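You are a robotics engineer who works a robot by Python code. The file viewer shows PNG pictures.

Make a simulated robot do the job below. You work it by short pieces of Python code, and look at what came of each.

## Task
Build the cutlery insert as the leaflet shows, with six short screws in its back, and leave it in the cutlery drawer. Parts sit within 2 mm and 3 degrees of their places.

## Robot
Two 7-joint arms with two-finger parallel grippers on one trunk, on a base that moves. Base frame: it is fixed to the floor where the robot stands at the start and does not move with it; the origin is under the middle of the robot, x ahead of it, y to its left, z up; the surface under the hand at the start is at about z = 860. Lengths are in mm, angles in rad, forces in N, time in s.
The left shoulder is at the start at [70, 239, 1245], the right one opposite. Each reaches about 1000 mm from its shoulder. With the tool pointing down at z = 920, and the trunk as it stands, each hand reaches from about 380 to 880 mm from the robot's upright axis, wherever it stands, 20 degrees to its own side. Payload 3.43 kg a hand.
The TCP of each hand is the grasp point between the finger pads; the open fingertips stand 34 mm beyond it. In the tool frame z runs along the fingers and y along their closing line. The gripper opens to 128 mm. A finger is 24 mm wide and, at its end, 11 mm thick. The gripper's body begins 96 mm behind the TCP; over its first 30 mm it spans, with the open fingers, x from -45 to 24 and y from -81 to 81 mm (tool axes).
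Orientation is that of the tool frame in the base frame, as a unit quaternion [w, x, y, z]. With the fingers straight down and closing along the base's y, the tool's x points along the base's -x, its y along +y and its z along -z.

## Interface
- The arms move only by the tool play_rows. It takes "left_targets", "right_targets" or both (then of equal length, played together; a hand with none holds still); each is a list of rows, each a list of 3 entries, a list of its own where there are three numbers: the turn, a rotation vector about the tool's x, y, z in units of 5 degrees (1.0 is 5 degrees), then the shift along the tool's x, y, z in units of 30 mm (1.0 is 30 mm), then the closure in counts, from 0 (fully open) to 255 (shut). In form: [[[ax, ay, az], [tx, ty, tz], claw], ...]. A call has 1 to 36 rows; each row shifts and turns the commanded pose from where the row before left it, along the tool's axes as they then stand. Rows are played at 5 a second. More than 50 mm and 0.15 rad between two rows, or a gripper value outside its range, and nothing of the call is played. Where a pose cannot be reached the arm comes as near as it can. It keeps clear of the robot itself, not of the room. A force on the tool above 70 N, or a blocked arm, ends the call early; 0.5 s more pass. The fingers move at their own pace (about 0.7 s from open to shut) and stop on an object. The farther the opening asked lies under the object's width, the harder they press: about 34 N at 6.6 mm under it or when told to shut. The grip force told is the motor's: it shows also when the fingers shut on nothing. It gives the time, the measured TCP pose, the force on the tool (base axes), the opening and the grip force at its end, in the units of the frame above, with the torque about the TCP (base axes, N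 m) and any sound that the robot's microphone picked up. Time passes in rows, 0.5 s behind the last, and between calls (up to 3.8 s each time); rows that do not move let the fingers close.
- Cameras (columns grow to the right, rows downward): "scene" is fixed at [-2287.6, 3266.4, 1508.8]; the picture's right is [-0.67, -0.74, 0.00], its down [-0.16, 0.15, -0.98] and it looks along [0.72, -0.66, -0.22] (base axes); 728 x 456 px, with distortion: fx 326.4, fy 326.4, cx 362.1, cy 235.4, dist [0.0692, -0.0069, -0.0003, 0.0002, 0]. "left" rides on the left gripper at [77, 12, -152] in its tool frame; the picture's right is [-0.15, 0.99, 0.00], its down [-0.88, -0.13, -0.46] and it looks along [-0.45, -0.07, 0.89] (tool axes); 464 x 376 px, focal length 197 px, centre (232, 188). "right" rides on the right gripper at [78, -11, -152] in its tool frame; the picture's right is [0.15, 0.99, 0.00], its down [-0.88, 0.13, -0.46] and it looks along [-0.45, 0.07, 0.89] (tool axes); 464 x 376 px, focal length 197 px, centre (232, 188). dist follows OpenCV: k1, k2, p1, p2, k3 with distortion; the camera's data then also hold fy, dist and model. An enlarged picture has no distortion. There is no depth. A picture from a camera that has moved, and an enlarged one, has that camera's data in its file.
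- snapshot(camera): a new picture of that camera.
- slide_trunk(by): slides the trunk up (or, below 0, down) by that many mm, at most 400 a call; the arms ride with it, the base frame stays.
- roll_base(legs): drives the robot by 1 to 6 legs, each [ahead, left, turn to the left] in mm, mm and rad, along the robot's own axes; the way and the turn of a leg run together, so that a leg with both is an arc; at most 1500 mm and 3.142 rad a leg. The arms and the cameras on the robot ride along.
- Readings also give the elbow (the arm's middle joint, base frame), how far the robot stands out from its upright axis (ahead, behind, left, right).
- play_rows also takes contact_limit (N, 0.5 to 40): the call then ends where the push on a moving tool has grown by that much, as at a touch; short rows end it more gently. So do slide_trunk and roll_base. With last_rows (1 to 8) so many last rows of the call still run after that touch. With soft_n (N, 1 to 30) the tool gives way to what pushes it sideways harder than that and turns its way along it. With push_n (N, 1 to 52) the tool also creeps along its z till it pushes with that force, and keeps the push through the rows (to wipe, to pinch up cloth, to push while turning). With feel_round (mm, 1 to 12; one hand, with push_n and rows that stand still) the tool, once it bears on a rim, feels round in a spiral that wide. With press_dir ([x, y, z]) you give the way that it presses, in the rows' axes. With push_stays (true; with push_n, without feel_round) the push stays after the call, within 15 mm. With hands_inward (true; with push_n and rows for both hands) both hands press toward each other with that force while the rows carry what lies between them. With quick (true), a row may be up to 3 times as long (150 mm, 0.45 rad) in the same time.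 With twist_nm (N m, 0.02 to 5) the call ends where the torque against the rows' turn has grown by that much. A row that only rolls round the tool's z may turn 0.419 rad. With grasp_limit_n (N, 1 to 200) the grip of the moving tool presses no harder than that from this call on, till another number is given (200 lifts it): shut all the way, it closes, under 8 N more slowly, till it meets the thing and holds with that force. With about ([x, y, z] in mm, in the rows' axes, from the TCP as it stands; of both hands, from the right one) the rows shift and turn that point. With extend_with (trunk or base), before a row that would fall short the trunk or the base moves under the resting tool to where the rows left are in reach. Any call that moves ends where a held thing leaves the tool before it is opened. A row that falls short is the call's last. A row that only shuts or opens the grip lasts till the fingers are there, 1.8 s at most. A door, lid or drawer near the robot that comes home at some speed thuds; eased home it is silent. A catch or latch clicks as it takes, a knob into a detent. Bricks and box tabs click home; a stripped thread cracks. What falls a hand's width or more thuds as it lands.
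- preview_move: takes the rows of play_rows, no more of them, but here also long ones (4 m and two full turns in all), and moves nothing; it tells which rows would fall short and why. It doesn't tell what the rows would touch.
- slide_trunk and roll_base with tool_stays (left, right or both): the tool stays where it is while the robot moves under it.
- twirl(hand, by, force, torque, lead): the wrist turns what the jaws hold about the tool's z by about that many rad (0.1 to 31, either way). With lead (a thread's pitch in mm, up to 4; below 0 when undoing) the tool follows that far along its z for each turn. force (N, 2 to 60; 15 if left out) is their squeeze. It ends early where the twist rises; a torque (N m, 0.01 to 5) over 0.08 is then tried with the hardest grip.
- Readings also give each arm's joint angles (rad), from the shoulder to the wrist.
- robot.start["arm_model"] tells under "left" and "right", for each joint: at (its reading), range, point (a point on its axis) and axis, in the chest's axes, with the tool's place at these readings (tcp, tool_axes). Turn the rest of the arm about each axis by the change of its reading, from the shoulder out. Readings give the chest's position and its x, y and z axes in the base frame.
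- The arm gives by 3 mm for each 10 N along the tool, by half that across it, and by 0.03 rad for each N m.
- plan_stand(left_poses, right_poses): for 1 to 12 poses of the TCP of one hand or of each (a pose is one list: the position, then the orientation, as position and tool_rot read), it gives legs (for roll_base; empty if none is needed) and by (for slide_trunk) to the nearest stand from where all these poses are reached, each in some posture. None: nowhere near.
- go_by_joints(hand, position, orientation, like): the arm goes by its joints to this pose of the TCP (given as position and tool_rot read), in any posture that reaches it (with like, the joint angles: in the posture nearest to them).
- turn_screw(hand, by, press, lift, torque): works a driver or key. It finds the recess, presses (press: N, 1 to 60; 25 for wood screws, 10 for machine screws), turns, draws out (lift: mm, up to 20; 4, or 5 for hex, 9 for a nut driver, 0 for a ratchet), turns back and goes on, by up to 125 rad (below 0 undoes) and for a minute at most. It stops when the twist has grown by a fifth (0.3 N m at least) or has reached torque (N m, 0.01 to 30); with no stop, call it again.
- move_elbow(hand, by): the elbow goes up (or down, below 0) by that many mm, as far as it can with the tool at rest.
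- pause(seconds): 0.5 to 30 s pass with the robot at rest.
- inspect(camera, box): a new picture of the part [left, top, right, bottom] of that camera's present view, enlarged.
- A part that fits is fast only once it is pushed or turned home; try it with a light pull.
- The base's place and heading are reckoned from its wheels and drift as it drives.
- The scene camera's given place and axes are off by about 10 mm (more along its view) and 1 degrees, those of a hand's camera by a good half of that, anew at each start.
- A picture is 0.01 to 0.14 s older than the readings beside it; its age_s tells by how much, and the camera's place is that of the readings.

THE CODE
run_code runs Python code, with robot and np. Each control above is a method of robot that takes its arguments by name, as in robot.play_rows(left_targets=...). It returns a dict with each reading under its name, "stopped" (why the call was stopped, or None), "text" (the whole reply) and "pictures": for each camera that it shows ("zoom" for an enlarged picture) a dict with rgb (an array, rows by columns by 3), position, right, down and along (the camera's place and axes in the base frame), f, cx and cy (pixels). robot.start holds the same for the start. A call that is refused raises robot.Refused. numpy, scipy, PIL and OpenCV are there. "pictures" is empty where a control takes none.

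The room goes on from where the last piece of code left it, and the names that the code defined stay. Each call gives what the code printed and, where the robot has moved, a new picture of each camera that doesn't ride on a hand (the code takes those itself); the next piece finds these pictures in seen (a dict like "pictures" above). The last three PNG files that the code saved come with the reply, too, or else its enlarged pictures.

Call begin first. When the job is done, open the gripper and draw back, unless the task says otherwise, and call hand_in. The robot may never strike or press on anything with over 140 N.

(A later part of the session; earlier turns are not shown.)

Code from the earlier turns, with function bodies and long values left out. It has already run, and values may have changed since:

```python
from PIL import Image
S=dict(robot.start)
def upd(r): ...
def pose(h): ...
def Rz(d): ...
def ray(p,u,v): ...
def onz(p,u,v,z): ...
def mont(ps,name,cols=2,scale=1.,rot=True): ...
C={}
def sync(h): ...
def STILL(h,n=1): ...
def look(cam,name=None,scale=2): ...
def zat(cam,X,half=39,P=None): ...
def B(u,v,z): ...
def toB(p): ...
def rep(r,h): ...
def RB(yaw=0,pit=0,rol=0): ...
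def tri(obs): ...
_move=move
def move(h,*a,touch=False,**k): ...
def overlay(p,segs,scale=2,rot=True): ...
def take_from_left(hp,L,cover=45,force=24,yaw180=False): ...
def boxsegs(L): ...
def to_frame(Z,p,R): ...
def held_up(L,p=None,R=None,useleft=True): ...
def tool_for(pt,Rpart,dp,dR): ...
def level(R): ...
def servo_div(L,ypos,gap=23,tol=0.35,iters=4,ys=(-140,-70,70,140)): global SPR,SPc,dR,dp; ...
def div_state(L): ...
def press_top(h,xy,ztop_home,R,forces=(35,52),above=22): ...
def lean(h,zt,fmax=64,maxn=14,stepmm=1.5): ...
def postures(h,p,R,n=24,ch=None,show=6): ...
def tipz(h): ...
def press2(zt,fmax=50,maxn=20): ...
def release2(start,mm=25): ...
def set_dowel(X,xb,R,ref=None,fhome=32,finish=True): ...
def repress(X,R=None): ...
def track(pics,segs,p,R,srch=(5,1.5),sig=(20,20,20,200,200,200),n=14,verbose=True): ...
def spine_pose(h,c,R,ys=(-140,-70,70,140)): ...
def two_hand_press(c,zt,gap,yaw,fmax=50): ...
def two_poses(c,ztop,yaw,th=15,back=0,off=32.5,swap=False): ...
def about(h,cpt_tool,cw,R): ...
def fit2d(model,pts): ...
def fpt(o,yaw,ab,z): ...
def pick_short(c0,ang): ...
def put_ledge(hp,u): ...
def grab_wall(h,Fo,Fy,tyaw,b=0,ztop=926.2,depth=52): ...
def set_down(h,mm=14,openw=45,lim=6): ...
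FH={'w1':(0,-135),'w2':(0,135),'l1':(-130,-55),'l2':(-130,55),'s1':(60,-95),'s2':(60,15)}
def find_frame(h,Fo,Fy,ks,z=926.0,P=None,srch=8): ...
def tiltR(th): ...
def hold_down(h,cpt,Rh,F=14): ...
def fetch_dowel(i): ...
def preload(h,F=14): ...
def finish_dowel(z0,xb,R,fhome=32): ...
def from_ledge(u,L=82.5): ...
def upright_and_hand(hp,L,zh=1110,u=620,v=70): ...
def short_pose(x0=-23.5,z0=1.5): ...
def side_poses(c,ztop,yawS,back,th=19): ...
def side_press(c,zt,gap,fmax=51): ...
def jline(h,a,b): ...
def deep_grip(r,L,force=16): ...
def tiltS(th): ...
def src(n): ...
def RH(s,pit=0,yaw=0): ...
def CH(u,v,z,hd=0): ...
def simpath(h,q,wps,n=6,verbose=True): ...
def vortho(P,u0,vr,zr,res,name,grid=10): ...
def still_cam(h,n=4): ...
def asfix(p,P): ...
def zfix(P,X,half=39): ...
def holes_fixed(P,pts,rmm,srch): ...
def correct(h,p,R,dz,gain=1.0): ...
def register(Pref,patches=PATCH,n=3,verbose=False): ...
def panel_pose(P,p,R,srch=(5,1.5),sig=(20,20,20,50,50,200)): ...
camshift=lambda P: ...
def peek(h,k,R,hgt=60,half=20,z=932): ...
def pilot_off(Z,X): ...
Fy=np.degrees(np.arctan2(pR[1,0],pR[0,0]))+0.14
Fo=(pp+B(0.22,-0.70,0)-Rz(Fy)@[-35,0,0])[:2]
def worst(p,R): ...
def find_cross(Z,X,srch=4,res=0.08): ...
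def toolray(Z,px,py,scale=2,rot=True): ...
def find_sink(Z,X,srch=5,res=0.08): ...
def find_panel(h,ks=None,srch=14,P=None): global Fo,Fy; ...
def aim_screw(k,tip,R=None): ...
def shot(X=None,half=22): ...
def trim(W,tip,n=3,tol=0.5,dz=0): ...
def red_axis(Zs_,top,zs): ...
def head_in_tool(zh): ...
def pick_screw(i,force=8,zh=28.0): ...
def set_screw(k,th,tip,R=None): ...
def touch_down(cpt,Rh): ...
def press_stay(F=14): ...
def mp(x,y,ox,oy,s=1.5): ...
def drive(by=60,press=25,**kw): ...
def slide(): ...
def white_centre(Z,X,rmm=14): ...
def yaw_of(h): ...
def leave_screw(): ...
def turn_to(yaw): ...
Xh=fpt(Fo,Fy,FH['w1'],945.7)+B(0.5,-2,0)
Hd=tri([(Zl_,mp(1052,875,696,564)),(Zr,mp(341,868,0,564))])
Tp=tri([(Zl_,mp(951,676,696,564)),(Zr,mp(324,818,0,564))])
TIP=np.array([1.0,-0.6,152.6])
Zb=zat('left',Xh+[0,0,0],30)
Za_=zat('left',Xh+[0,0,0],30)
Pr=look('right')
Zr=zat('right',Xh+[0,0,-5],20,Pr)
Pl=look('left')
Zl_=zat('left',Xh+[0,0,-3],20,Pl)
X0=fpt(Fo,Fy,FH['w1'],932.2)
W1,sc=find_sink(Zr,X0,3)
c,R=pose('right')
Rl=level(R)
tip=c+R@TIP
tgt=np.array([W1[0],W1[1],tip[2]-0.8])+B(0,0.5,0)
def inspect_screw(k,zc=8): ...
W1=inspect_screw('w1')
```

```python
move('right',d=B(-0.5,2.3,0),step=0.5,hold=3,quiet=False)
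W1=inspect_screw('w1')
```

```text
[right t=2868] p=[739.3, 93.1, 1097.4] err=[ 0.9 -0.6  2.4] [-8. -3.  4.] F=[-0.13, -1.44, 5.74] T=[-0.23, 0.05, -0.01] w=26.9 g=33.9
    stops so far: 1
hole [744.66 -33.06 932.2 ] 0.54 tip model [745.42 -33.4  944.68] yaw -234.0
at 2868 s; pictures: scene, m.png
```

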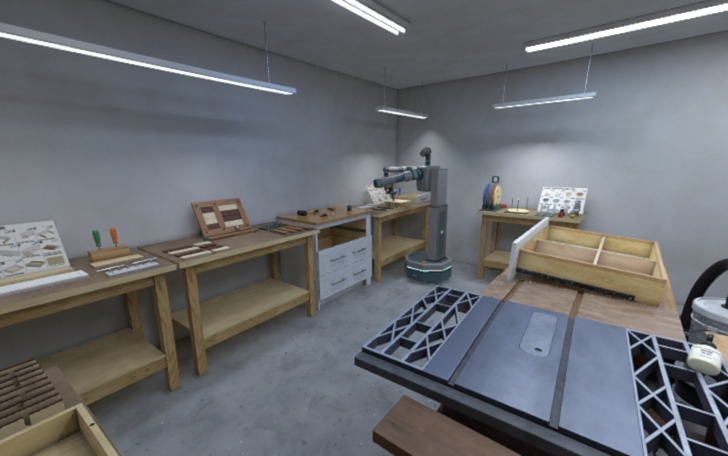

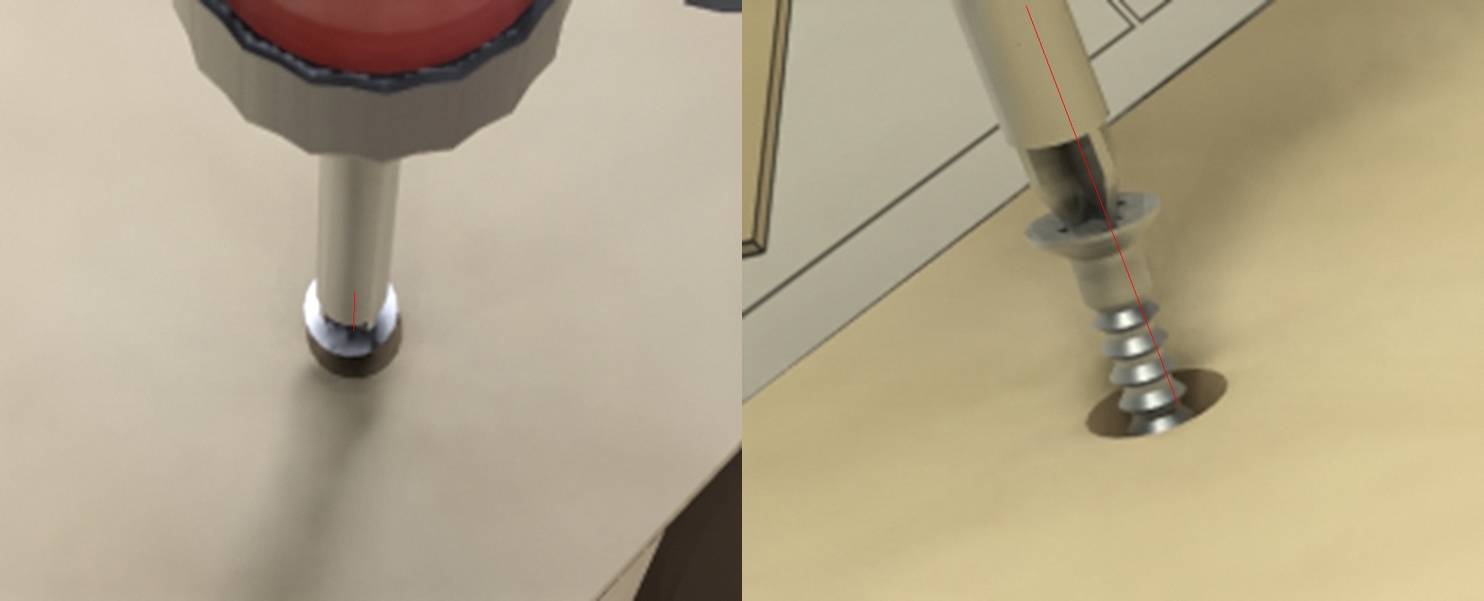

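```python
move('right',d=B(-1.0,1.3,0),step=0.5,hold=3,quiet=False)
W1=inspect_screw('w1'); im0=Image.open('m.png').copy()
r=drive(12)
W1=inspect_screw('w1'); im1=Image.open('m.png').copy(); mont([im0,im1],'m.png',1)
```

```text
[right t=2870] p=[737.6, 94.4, 1096.7] err=[ 0.4 -0.4  1.7] [ -5. -13.   4.] F=[0.9, -1.52, 6.68] T=[-0.2, -0.17, -0.01] w=26.9 g=34.2
    stops so far: 1
hole [744.42 -32.1  932.2 ] 0.59 tip model [745.03 -31.01 944.39] yaw -234.0
t 2883.9 p [ 742.1  -31.5 1095.9] F [-0.4, 0.2, 0.2] T [-0.03, -0.03, -0.01] w 26.9 q7 -1.145 leftF [-0.5, 0.0, 14.6] lean 0.6
    turned: 0.0
    stopped: the bit has slid off the head
hole [744.9  -32.02 932.2 ] 0.44 tip model [739.61 -32.17 943.91] yaw -51.0
at 2884 s; pictures: scene, m.png
```

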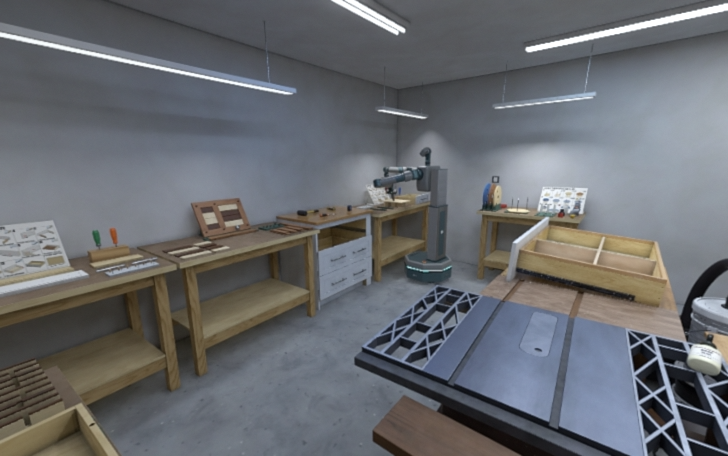

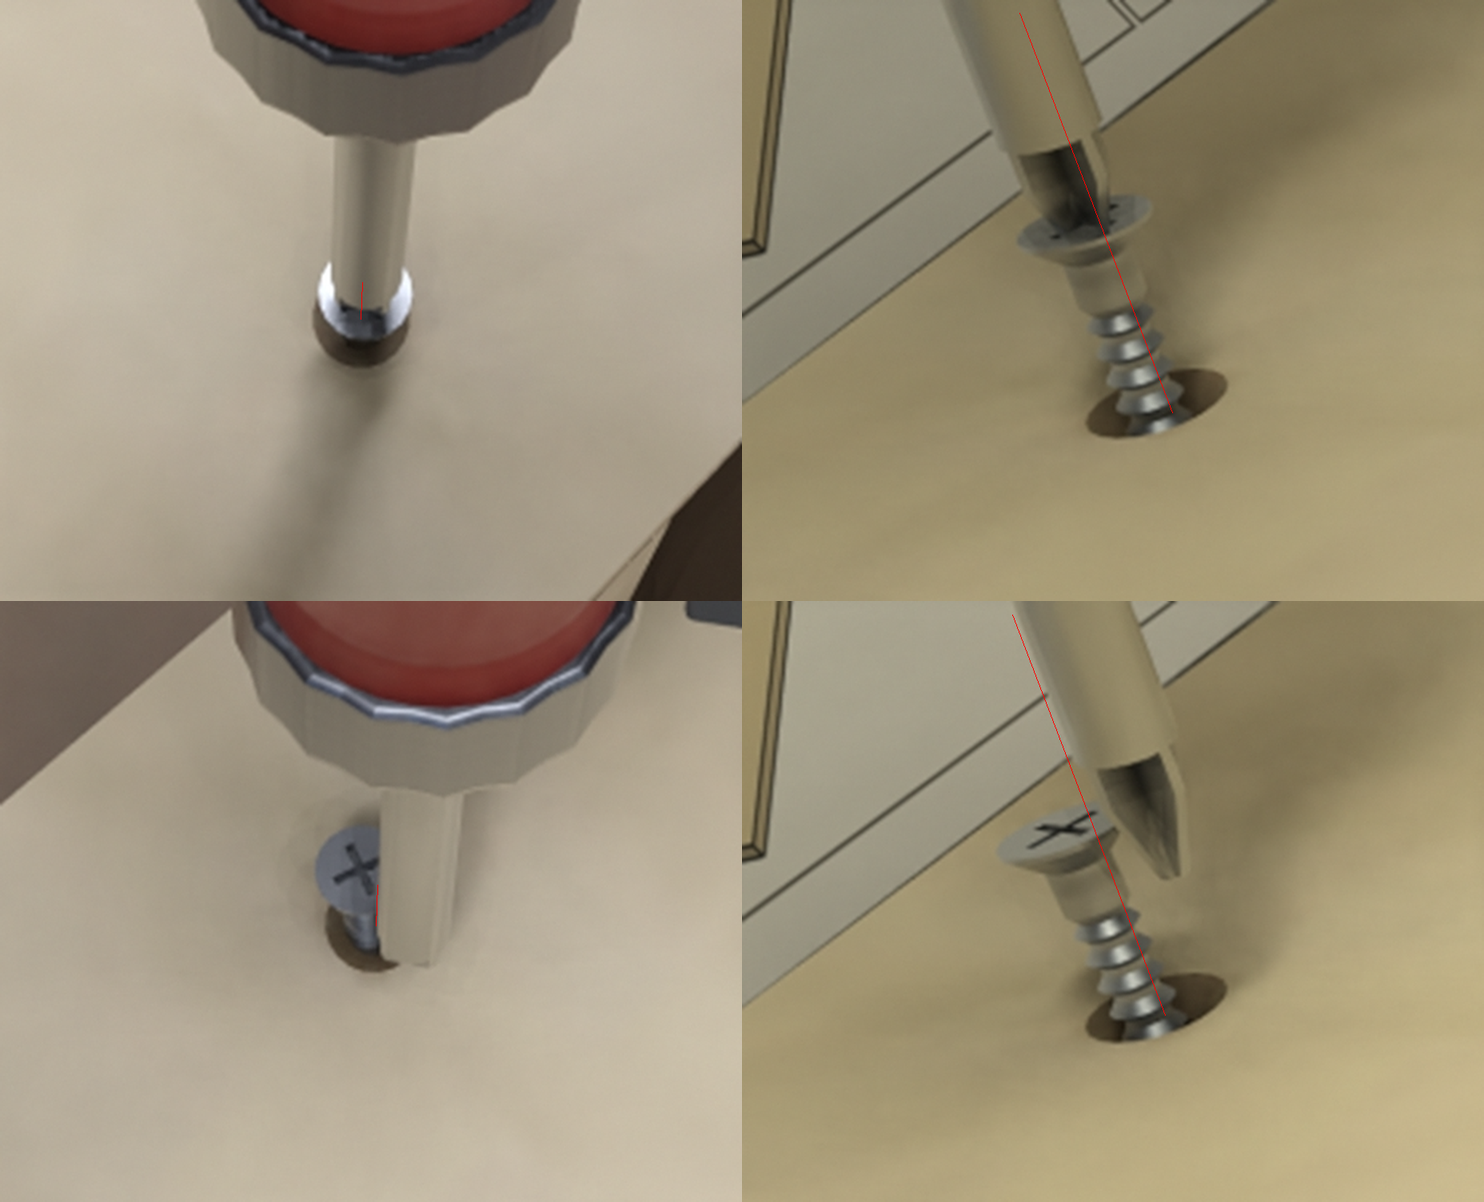

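```python
c,R=pose('right'); move('right',c+B(-1,0,0)+[0,0,22],level(R),step=4,contact_limit=5)
y=yaw_of('right')+np.degrees(S['right_joint angles'][6]+2.45); move('right',R=RB(y),astep=0.14); 
X0=fpt(Fo,Fy,FH['w1'],932.2)
move('right',X0+[0,0,30]-RB(y)@[3,-0.6,152.6],step=4,hold=3); print(y,S['right_joint angles'])
Pr=look('right'); Zr=zat('right',X0+[0,0,20],20,Pr); Pl=look('left'); Zl_=zat('left',X0+[0,0,18],26,Pl); slide()
mont([Zr,Zl_],'m.png',2,1.5)
```

```text
23.8422762304669 [1.628, 0.113, -1.492, 1.286, -1.543, 1.665, -2.477]
handle top in tool (if x=0) [  0.    -0.66 -34.53]
at 2889 s; pictures: scene, m.png
```

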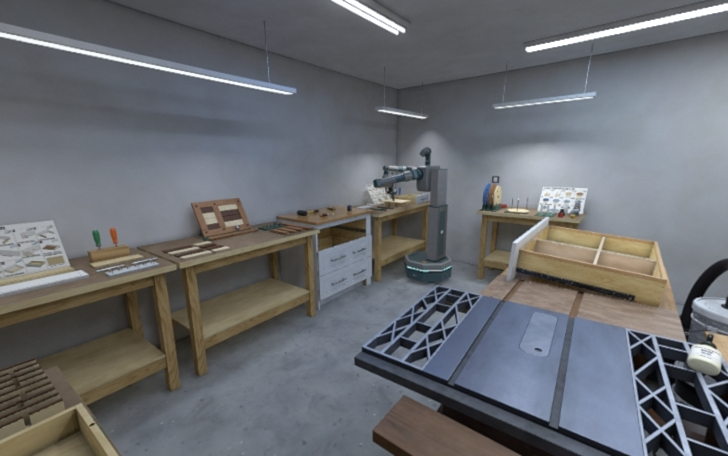

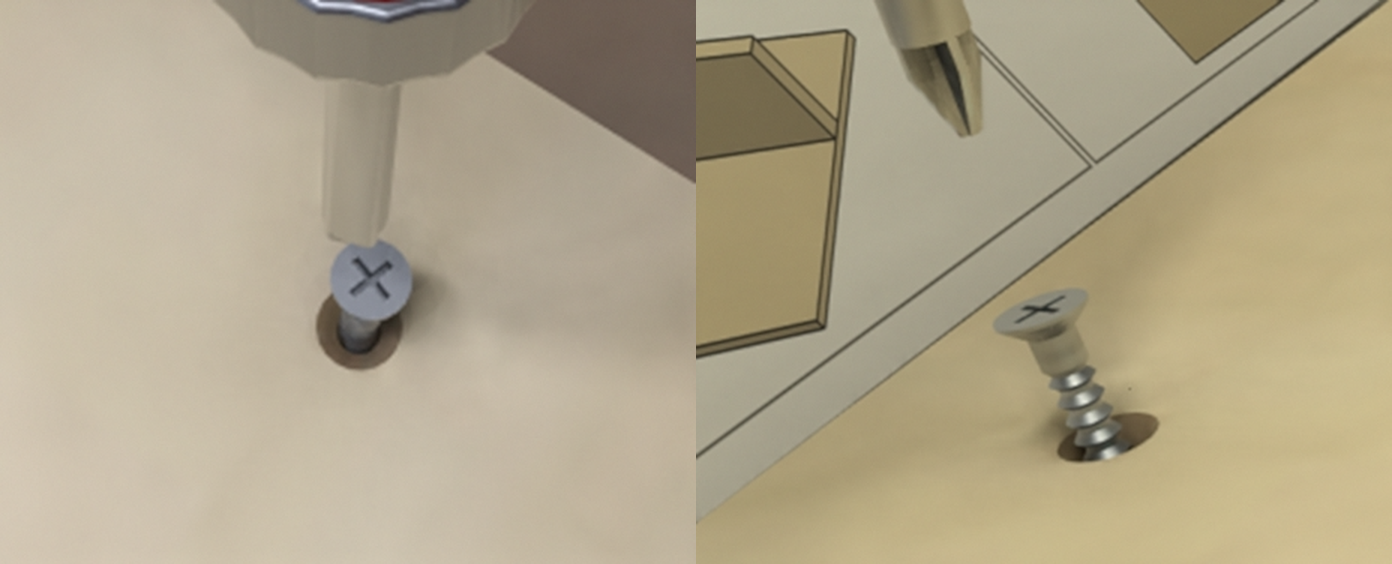

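```python
def tie(Zl,uv,W):
    d=ray(Zl,*uv); e=W-Zl['position']; e=e-d*(e@d)/(d@d); q=dict(Zl); q['position']=Zl['position']+e; print('left view shifted by',toB(e).round(2)); return q
W1,sc=find_sink(Zr,X0,3); print(toB(W1).round(2),sc, toB(onz(Zr,*mp(360,327,0,0),932.2)).round(2))
Zl2=tie(Zl_,mp(1108,437,696,0),W1)
Hd=tri([(Zl2,mp(1040,310,696,0)),(Zr,mp(371,278,0,0))]); print('head - hole',toB(Hd[0]-W1).round(2),Hd[1])
Tp=tri([(Zl2,mp(969,133,696,0)),(Zr,mp(355,234,0,0))]); print('tip - hole',toB(Tp[0]-W1).round(2),Tp[1],'in tool',(Zr['tR'].T@(Tp[0]-Zr['tp'])).round(2))
print(find_cross(Zr,Hd[0],2)[1:]); 
ZT=zat('right',Tp[0],10,Pr); Image.fromarray(ZT['rgb']).rotate(180).resize((928,752),Image.LANCZOS).save('m.png')
```

```text
[746.26 -32.66 932.2 ] 0.7271034 [746.15 -32.68 932.2 ]
left view shifted by [-0.05  0.7  -1.19]
head - hole [ 1.76  0.15 13.18] [0.01 0.01]
tip - hole [ 0.65  1.51 31.  ] [0.06 0.06] in tool [ 2.2400e+00 -1.5000e-01  1.5411e+02]
(np.float32(0.852076), np.float64(20.0))
at 2889 s; pictures: m.png
```

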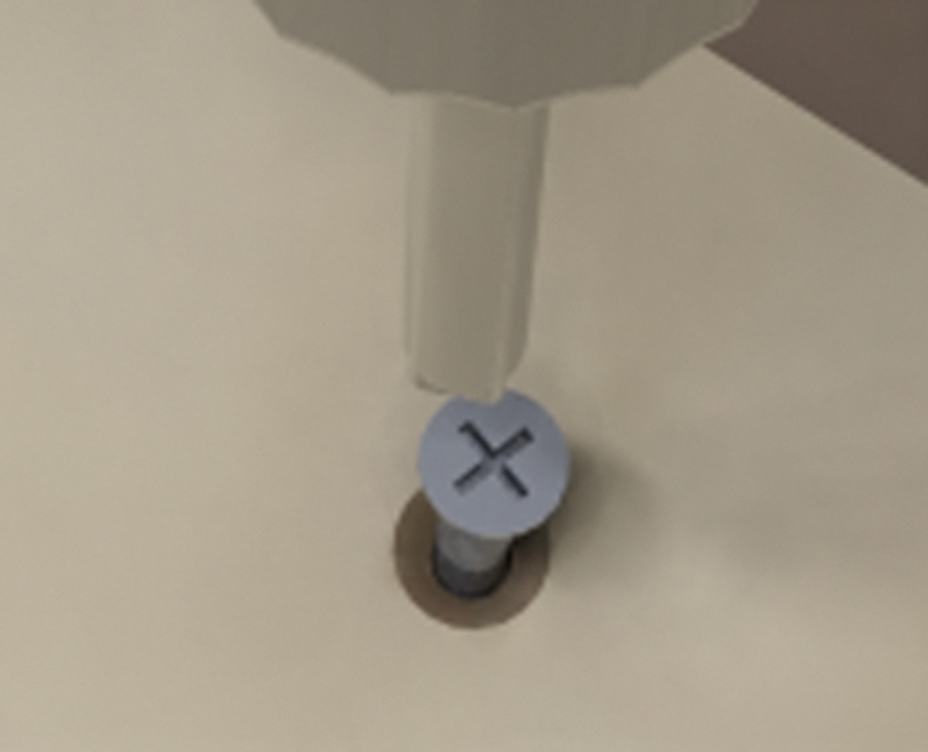

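```python
TIP=np.array([2.2,-0.3,154.1])
c,R=C['right']; tipc=c+R@TIP; R2=RB(y+10)
move('right',tipc+(Hd[0]-Tp[0])+[0,0,4]-R2@TIP,R2,step=3,astep=0.05,hold=3)
def tip_off(W):
    P=look('right'); Z=zat('right',W+[0,0,8],20,P); W2,sc=find_sink(Z,W,2.5); t=Z['tp']+Z['tR']@TIP-W2; print('tip - hole',toB(t).round(2),'%.2f'%sc); return t
t=tip_off(W1); d=(Hd[0]-W1)-t; d[2]=0
if np.linalg.norm(d)>0.5: move('right',d=d*0.8,hold=3); tip_off(W1)
inspect_screw('w1'); im0=Image.open('m.png').copy()
_move('right',d=[0,0,-11],step=0.6,contact_limit=4,quiet=False); tip_off(W1)
inspect_screw('w1'); im1=Image.open('m.png').copy(); mont([im0,im1],'m.png',1)
```

```text
tip - hole [ 0.41 -0.44 17.41] 0.70
tip - hole [ 1.41  0.72 16.64] 0.74
hole [745.38 -32.1  932.2 ] 0.74 tip model [746.73 -31.44 948.84] yaw 34.0
[right t=2895] p=[744.0, 93.6, 1096.9] err=[-0.4 -0.1  0. ] [-3.  3.  2.] F=[-0.4, -0.5, -0.3] T=[0.0, 0.02, -0.03] w=26.9 g=34.2
    stops so far: 1
    stopped in row 15 (right hand): the force on the tool changed by as much as was asked; the commanded pose now lies on the row's line, as far along as the tool got
tip - hole [ 2.09  0.03 10.96] 0.74
hole [744.9 -32.5 932.2] 0.73 tip model [747.01 -32.45 943.16] yaw 34.0
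at 2895 s; pictures: scene, m.png
```

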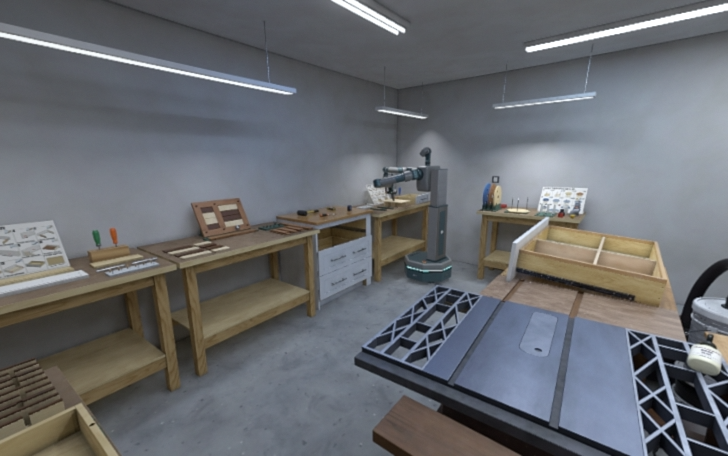

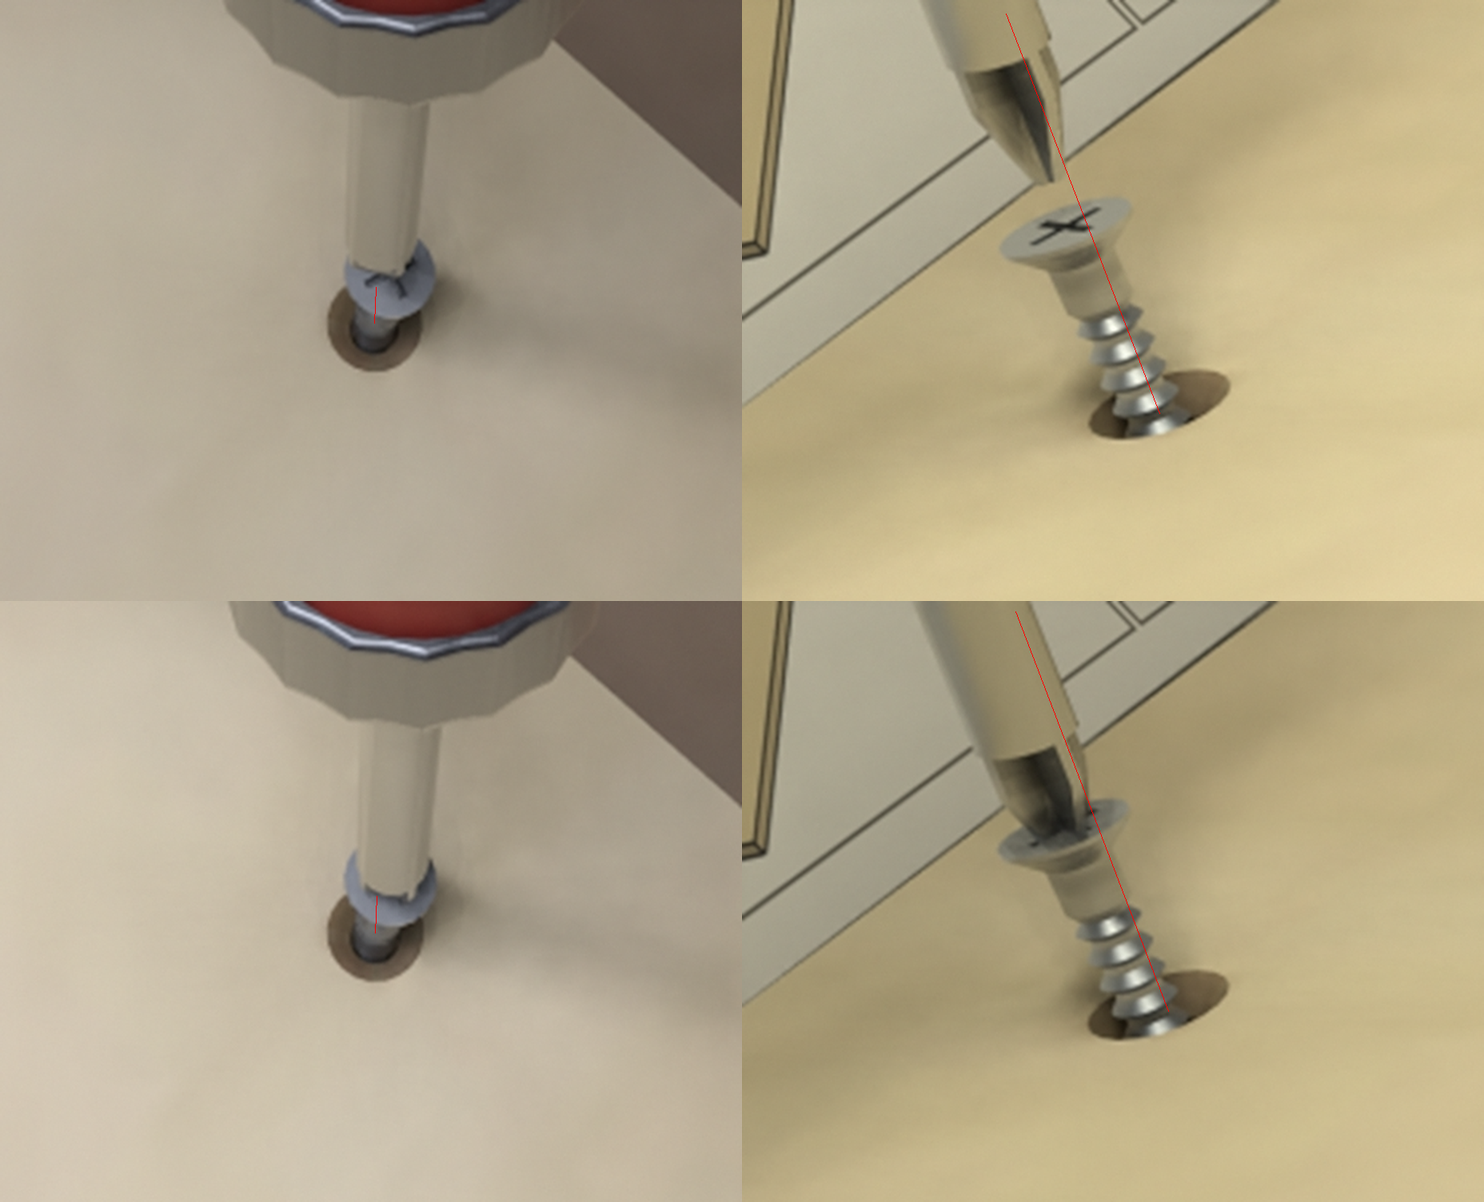

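```python
def steer(W,n=5,tol=0.45,dz=-0.5):
    for i in range(n):
        t=tip_off(W); t[2]=0
        if np.linalg.norm(t)<tol: break
        move('right',d=-t*0.7+[0,0,dz if i<2 else 0],step=0.5,hold=2)
    print('F',S['right_mean force'])
def stroke(ang,press,twist=None):
    """turn about the bit's tip by ang (rad, + tightens) under a kept push"""
    n=int(np.ceil(abs(ang)/0.14)); rows=[[[0,0,float(np.degrees(ang/n)/5)],[0,0,0],255] for i in range(n)]
    kw={} if twist is None else {'twist_nm':twist}
    p0,R0=C['right']; tip=p0+R0@TIP
    r=upd(robot.play_rows(right_targets=rows,push_n=press,about=[float(x) for x in TIP],**kw))
    if r['stopped']: sync('right')
    else:
        R1=R0@Rz(np.degrees(ang)); p1=tip-R1@TIP; p1[2]=pose('right')[0][2]; C['right']=(p1,R1)
    rep(r,'right'); print('   q7',r['right_joint angles'][6]); return r
steer(W1)
inspect_screw('w1'); im0=Image.open('m.png').copy()
r=upd(robot.play_rows(right_targets=STILL('right',8),push_n=16)); rep(r,'right'); tip_off(W1)
stroke(4.9,20); tip_off(W1)
inspect_screw('w1'); im1=Image.open('m.png').copy(); mont([im0,im1],'m.png',1)
```

```text
tip - hole [ 2.09  0.03 10.96] 0.73
tip - hole [ 1.63  0.09 10.86] 0.64
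tip - hole [ 0.64  0.37 11.55] 0.65
tip - hole [ 0.54  0.34 11.54] 0.64
tip - hole [ 0.19  0.3  11.54] 0.63
F [0.98, 0.37, 1.7]
hole [744.74 -31.78 932.2 ] 0.62 tip model [744.96 -31.37 943.74] yaw 34.0
[right t=2901] p=[742.2, 93.9, 1095.5] err=[ 1.1  1.4 -0.4] [-0. -4.  2.] F=[0.56, -0.18, 13.44] T=[0.02, -0.05, -0.04] w=26.8 g=33.6
    stops so far: 1
tip - hole [0.45 0.63 9.59] 0.62
[right t=2909] p=[739.7, 93.0, 1095.4] err=[1.4 0.5 0. ] [ 4. -5.  3.] F=[0.4, 0.4, 19.6] T=[0.0, -0.01, 0.03] w=26.9 g=33.8
    stops so far: 1
   q7 2.251
tip - hole [0.02 0.58 8.78] 0.67
hole [745.94 -32.26 932.2 ] 0.67 tip model [745.9  -31.66 940.98] yaw -247.0
at 2909 s; pictures: scene, m.png
```

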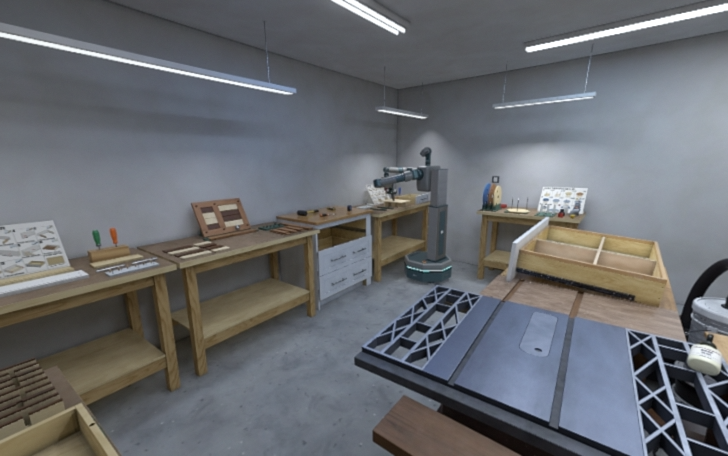

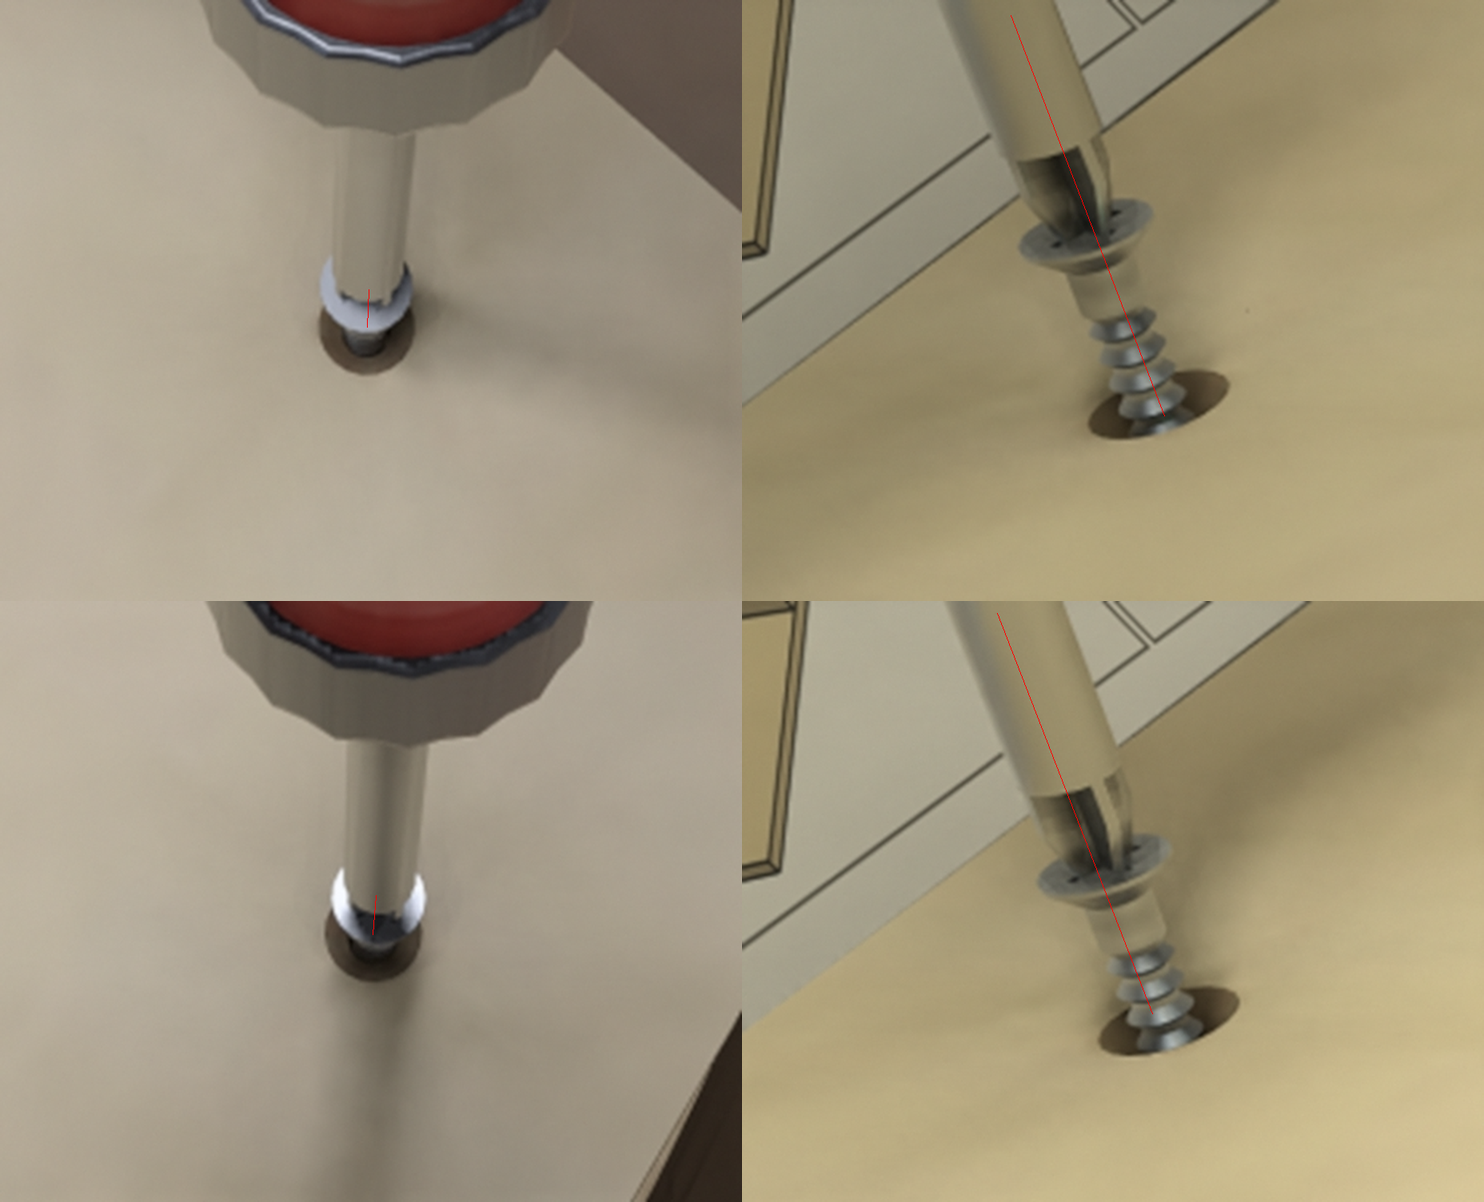

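```python
for i in range(2):
    stroke(-4.9,12); stroke(4.9,22); tip_off(W1)
r=drive(60); slide()
inspect_screw('w1',4)
```

```text
[right t=2916] p=[741.8, 92.9, 1095.7] err=[0.7 0.4 0. ] [ 1. -8. -3.] F=[-0.2, -0.7, 11.3] T=[0.02, -0.04, -0.03] w=26.8 g=34.1
    stops so far: 1
   q7 -2.644
[right t=2924] p=[739.1, 93.4, 1094.3] err=[0.8 0.9 0. ] [ 4. -2.  8.] F=[-0.4, 0.3, 19.8] T=[-0.01, -0.06, 0.09] w=26.8 g=34.0
    stops so far: 1
   q7 2.246
tip - hole [-0.15  0.6   7.52] 0.65
[right t=2931] p=[742.2, 94.6, 1093.7] err=[1.1 2.1 0. ] [-4.  0.  2.] F=[0.2, 0.0, 10.2] T=[-0.02, -0.06, -0.04] w=26.8 g=34.0
    stops so far: 1
   q7 -2.651
[right t=2939] p=[738.2, 92.7, 1093.5] err=[-0.1  0.2  0. ] [ 3. -6.  8.] F=[-0.1, 0.9, 21.3] T=[0.03, -0.01, 0.16] w=26.8 g=34.1
    stops so far: 1
   q7 2.25
tip - hole [-0.06  0.36  6.78] 0.62
t 3001.8 p [ 736.   -26.8 1086.8] F [-0.1, 0.8, -0.9] T [0.01, -0.01, -0.02] w 26.8 q7 0.03 leftF [-1.1, -0.4, 13.7] lean 0.5
    turned: 0.0
    stopped: the bit has found no recess
handle top in tool (if x=0) [  0.    -0.58 -34.54]
hole [745.06 -32.18 932.2 ] 0.62 tip model [736.42 -24.91 932.64] yaw -118.0
at 3002 s; pictures: scene, m.png
```

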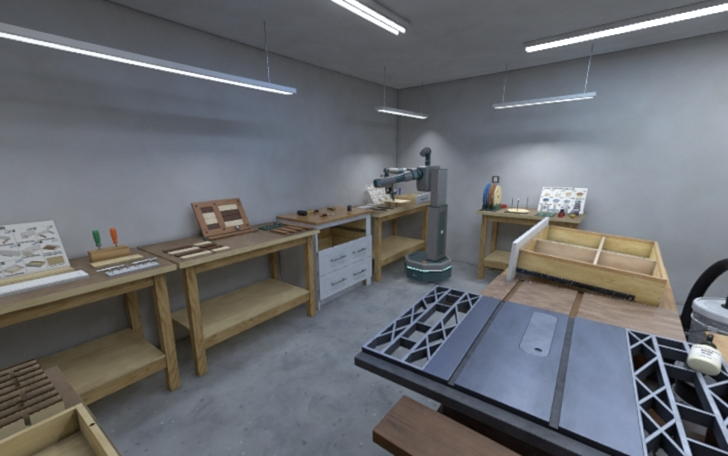

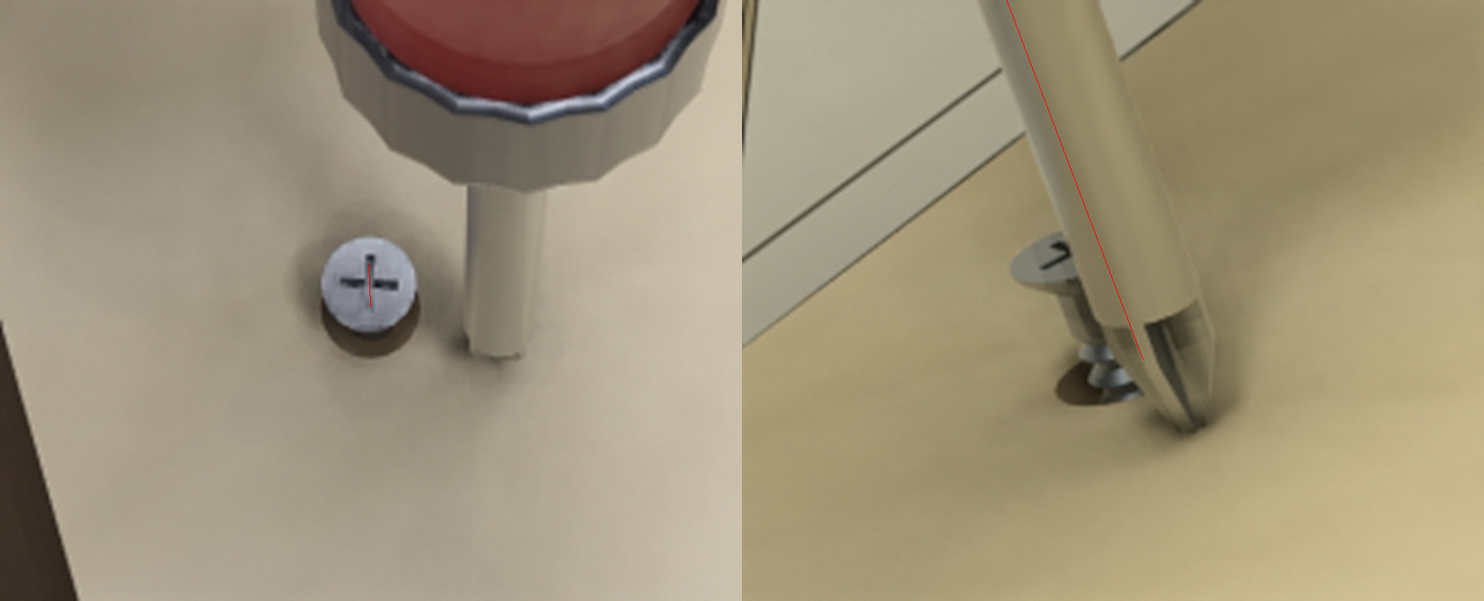

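```python
c,R=pose('right'); move('right',c+[0,0,26],level(R),step=4,contact_limit=5)
y=yaw_of('right'); move('right',W1+[0,0,27]-RB(y)@TIP,RB(y),step=4,hold=3); print(y,S['right_joint angles'])
Pr=look('right'); Zr=zat('right',X0+[0,0,16],20,Pr); Pl=look('left'); Zl_=zat('left',X0+[0,0,15],26,Pl); slide()
mont([Zr,Zl_],'m.png',2,1.5)
```

```text
-117.6382885495912 [1.62, 0.127, -1.487, 1.307, -1.552, 1.669, -0.003]
handle top in tool (if x=0) [  0.    -0.59 -34.52]
at 3005 s; pictures: scene, m.png
```

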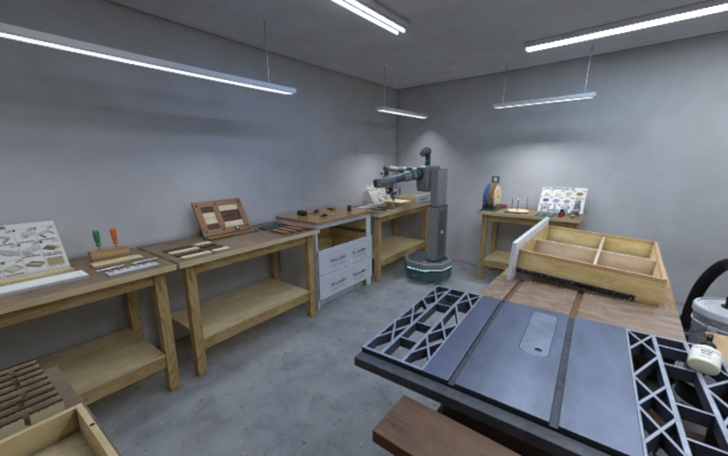

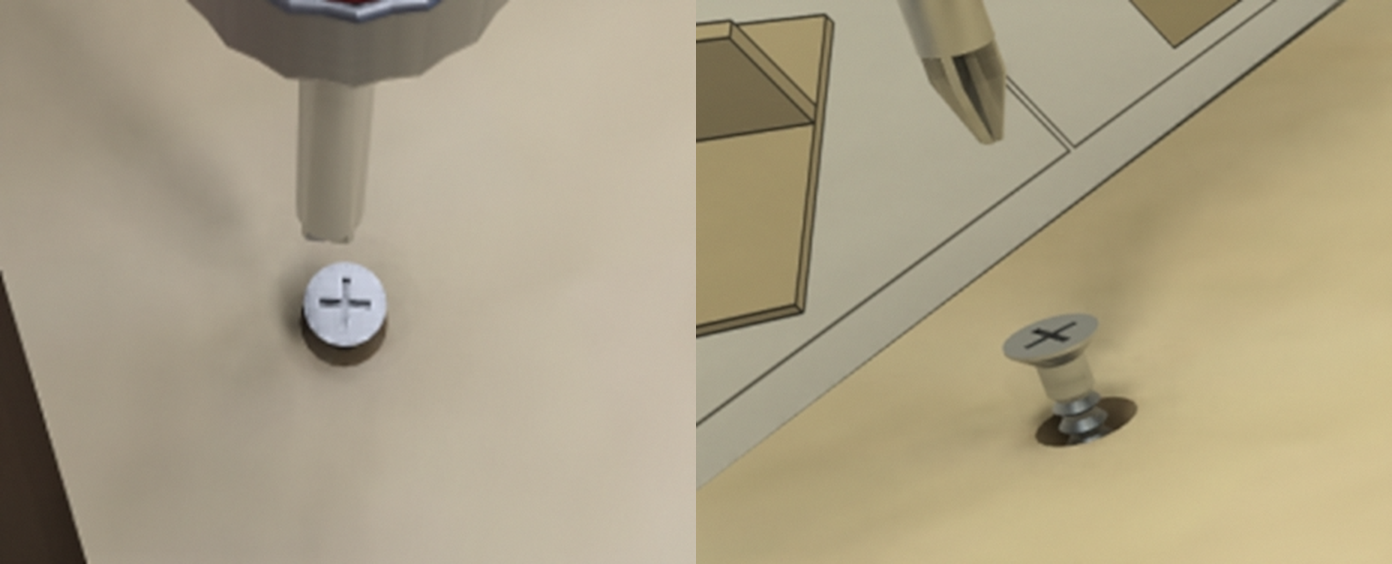

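```python
W1,sc=find_sink(Zr,X0,3); print(toB(W1).round(2),sc)
Zl2=tie(Zl_,mp(1086,421,696,0),W1)
Hd=tri([(Zl2,mp(1050,335,696,0)),(Zr,mp(345,303,0,0))]); print('head - hole',toB(Hd[0]-W1).round(2),Hd[1])
Tp=tri([(Zl2,mp(990,141,696,0)),(Zr,mp(328,232,0,0))]); TIPn=Zr['tR'].T@(Tp[0]-Zr['tp']); print('tip - hole',toB(Tp[0]-W1).round(2),Tp[1],'in tool',TIPn.round(2))
TIP=(TIP+TIPn)/2
move('right',d=(Hd[0]-Tp[0])+[0,0,5],step=3,hold=3)
for i in range(3):
    t=tip_off(W1); t[2]=0
    if np.linalg.norm(t)<0.6: break
    move('right',d=-t*0.7,hold=2)
r=drive(60); slide()
inspect_screw('w1',4)
```

```text
[745.3  -31.62 932.2 ] 0.49366328
left view shifted by [-0.75 -0.13 -0.88]
head - hole [0.13 0.19 9.01] [0.01 0.01]
tip - hole [ 1.14 -2.55 26.7 ] [0.04 0.04] in tool [  1.49  -0.43 154.68]
tip - hole [ 0.11 -0.19 13.24] 0.72
t 3056.7 p [ 742.9  -32.4 1089.1] F [-0.2, 1.2, 4.8] T [0.05, -0.05, 0.0] w 26.9 q7 2.142 leftF [0.7, 0.6, 14.0] lean 0.9
    turned: 15.708
handle top in tool (if x=0) [  0.    -0.56 -34.65]
hole [745.06 -32.9  932.2 ] 0.52 tip model [745.14 -33.01 934.88] yaw -240.0
at 3057 s; pictures: scene, m.png
```

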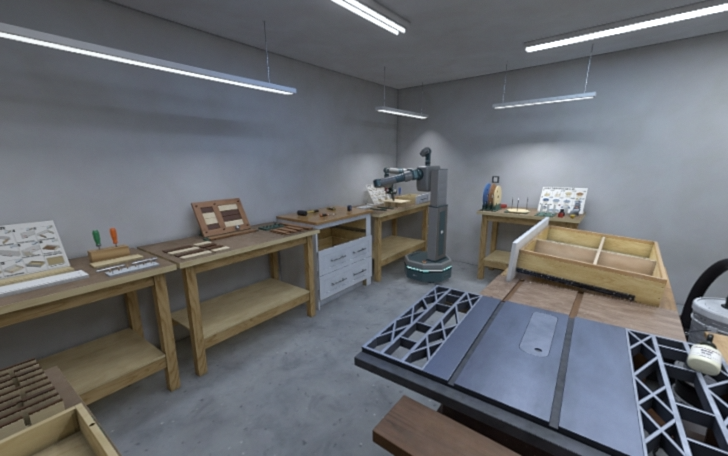

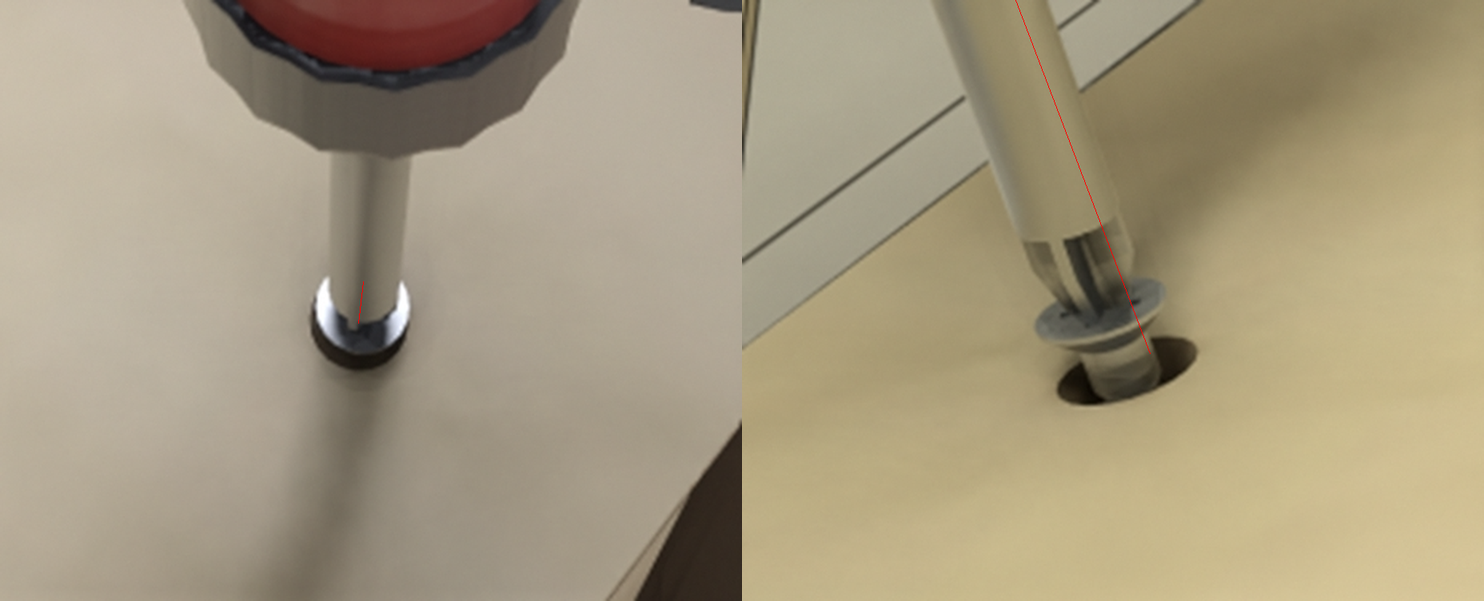

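```python
def restart(W):
    c,R=pose('right'); tip=c+R@TIP; zt=tip[2]+2.3+5.5
    move('right',c+[0,0,zt-tip[2]+2],R,step=2.5)
    y0=yaw_of('right'); y1=y0+np.degrees(S['right_joint angles'][6]); n=max(1,int(np.ceil(abs(y1-y0)/70)))
    for i in range(1,n+1):
        Ri=RB(y0+(y1-y0)*i/n); move('right',np.array([W[0],W[1],zt])-Ri@TIP,Ri,astep=0.14,hold=2*(i==n),chk=False)
    for i in range(4):
        t=tip_off(W); t[2]=0
        if np.linalg.norm(t)<0.6: break
        move('right',d=-t*0.7,hold=2)
restart(W1); r=drive(60); slide()
inspect_screw('w1',2)
```

```text
tip - hole [0.48 0.2  8.02] 0.49
t 3113.2 p [ 743.   -32.3 1083.9] F [0.4, 0.5, 5.8] T [0.08, -0.1, 0.01] w 26.9 q7 2.244 leftF [0.6, -2.0, 13.7] lean 0.9
    turned: 16.389
handle top in tool (if x=0) [  0.    -0.6  -34.75]
hole [745.22 -32.1  932.2 ] 0.69 tip model [745.4  -32.46 930.51] yaw -246.0
at 3113 s; pictures: scene, m.png
```

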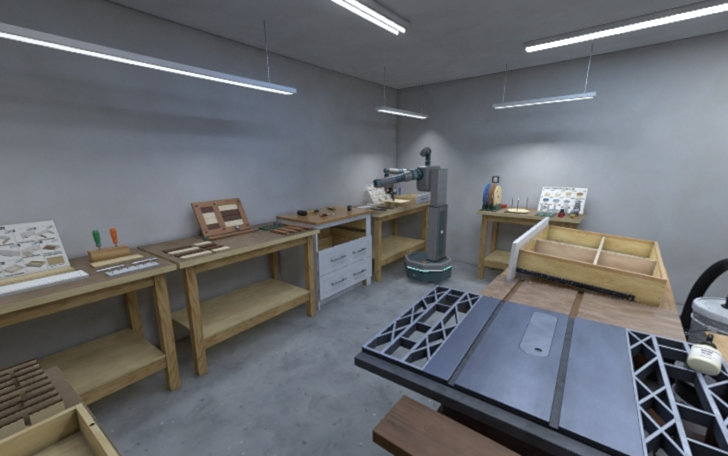

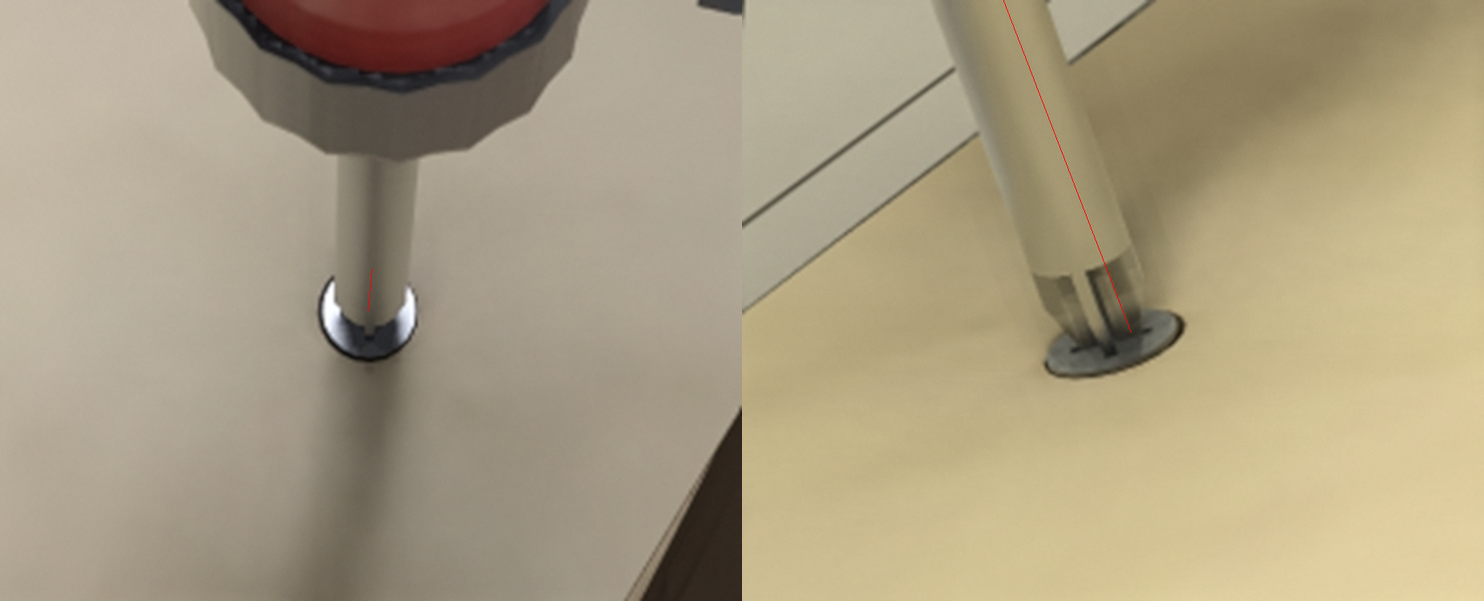

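```python
def tq(n=3):
    T=[];
    for i in range(n): r=upd(robot.pause(seconds=0.5)); T.append(r['right_wrist_torque'][2])
    return np.mean(T)
def qstroke(ang,press,**kw):
    import io,contextlib
    with contextlib.redirect_stdout(io.StringIO()): r=stroke(ang,press,**kw)
    if r['stopped']: print('stopped',r['stopped'])
    return r
r=upd(robot.play_rows(right_targets=STILL('right',6),push_n=14))
qstroke(-3.0,14)
for i in range(10):
    r=qstroke(0.25,25); T=r['right_wrist_torque'][2]; print(i,'q7',r['right_joint angles'][6],'T',r['right_wrist_torque'],'F',r['right_force'],'z',r['right_position'][2], [l for l in r['text'].split('\n') if 'sound' in l or 'heard' in l])
    if T>0.8: break
inspect_screw('w1',2)
```

```text
0 q7 -0.532 T [0.05, 0.08, 0.32] F [-0.8, 0.0, 24.1] z 1084.5 []
1 q7 -0.283 T [-0.02, 0.1, 0.42] F [0.3, -0.7, 24.5] z 1083.8 []
2 q7 -0.031 T [0.01, 0.11, 0.35] F [-0.8, -0.1, 22.7] z 1083.7 []
3 q7 0.223 T [0.0, 0.09, 0.32] F [-0.3, -1.5, 24.6] z 1084.4 []
4 q7 0.475 T [0.07, 0.16, 0.38] F [0.3, -0.5, 23.5] z 1084.4 []
5 q7 0.719 T [0.07, 0.0, 0.49] F [-0.1, -0.4, 24.2] z 1083.9 []
6 q7 0.967 T [-0.02, -0.04, 0.71] F [-0.3, -0.8, 23.9] z 1083.7 []
7 q7 1.229 T [-0.15, -0.05, 1.04] F [0.1, -1.1, 19.9] z 1078.7 []
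hole [745.38 -32.34 932.2 ] 0.67 tip model [745.79 -32.45 924.19] yaw -188.0
at 3128 s; pictures: scene, m.png
```

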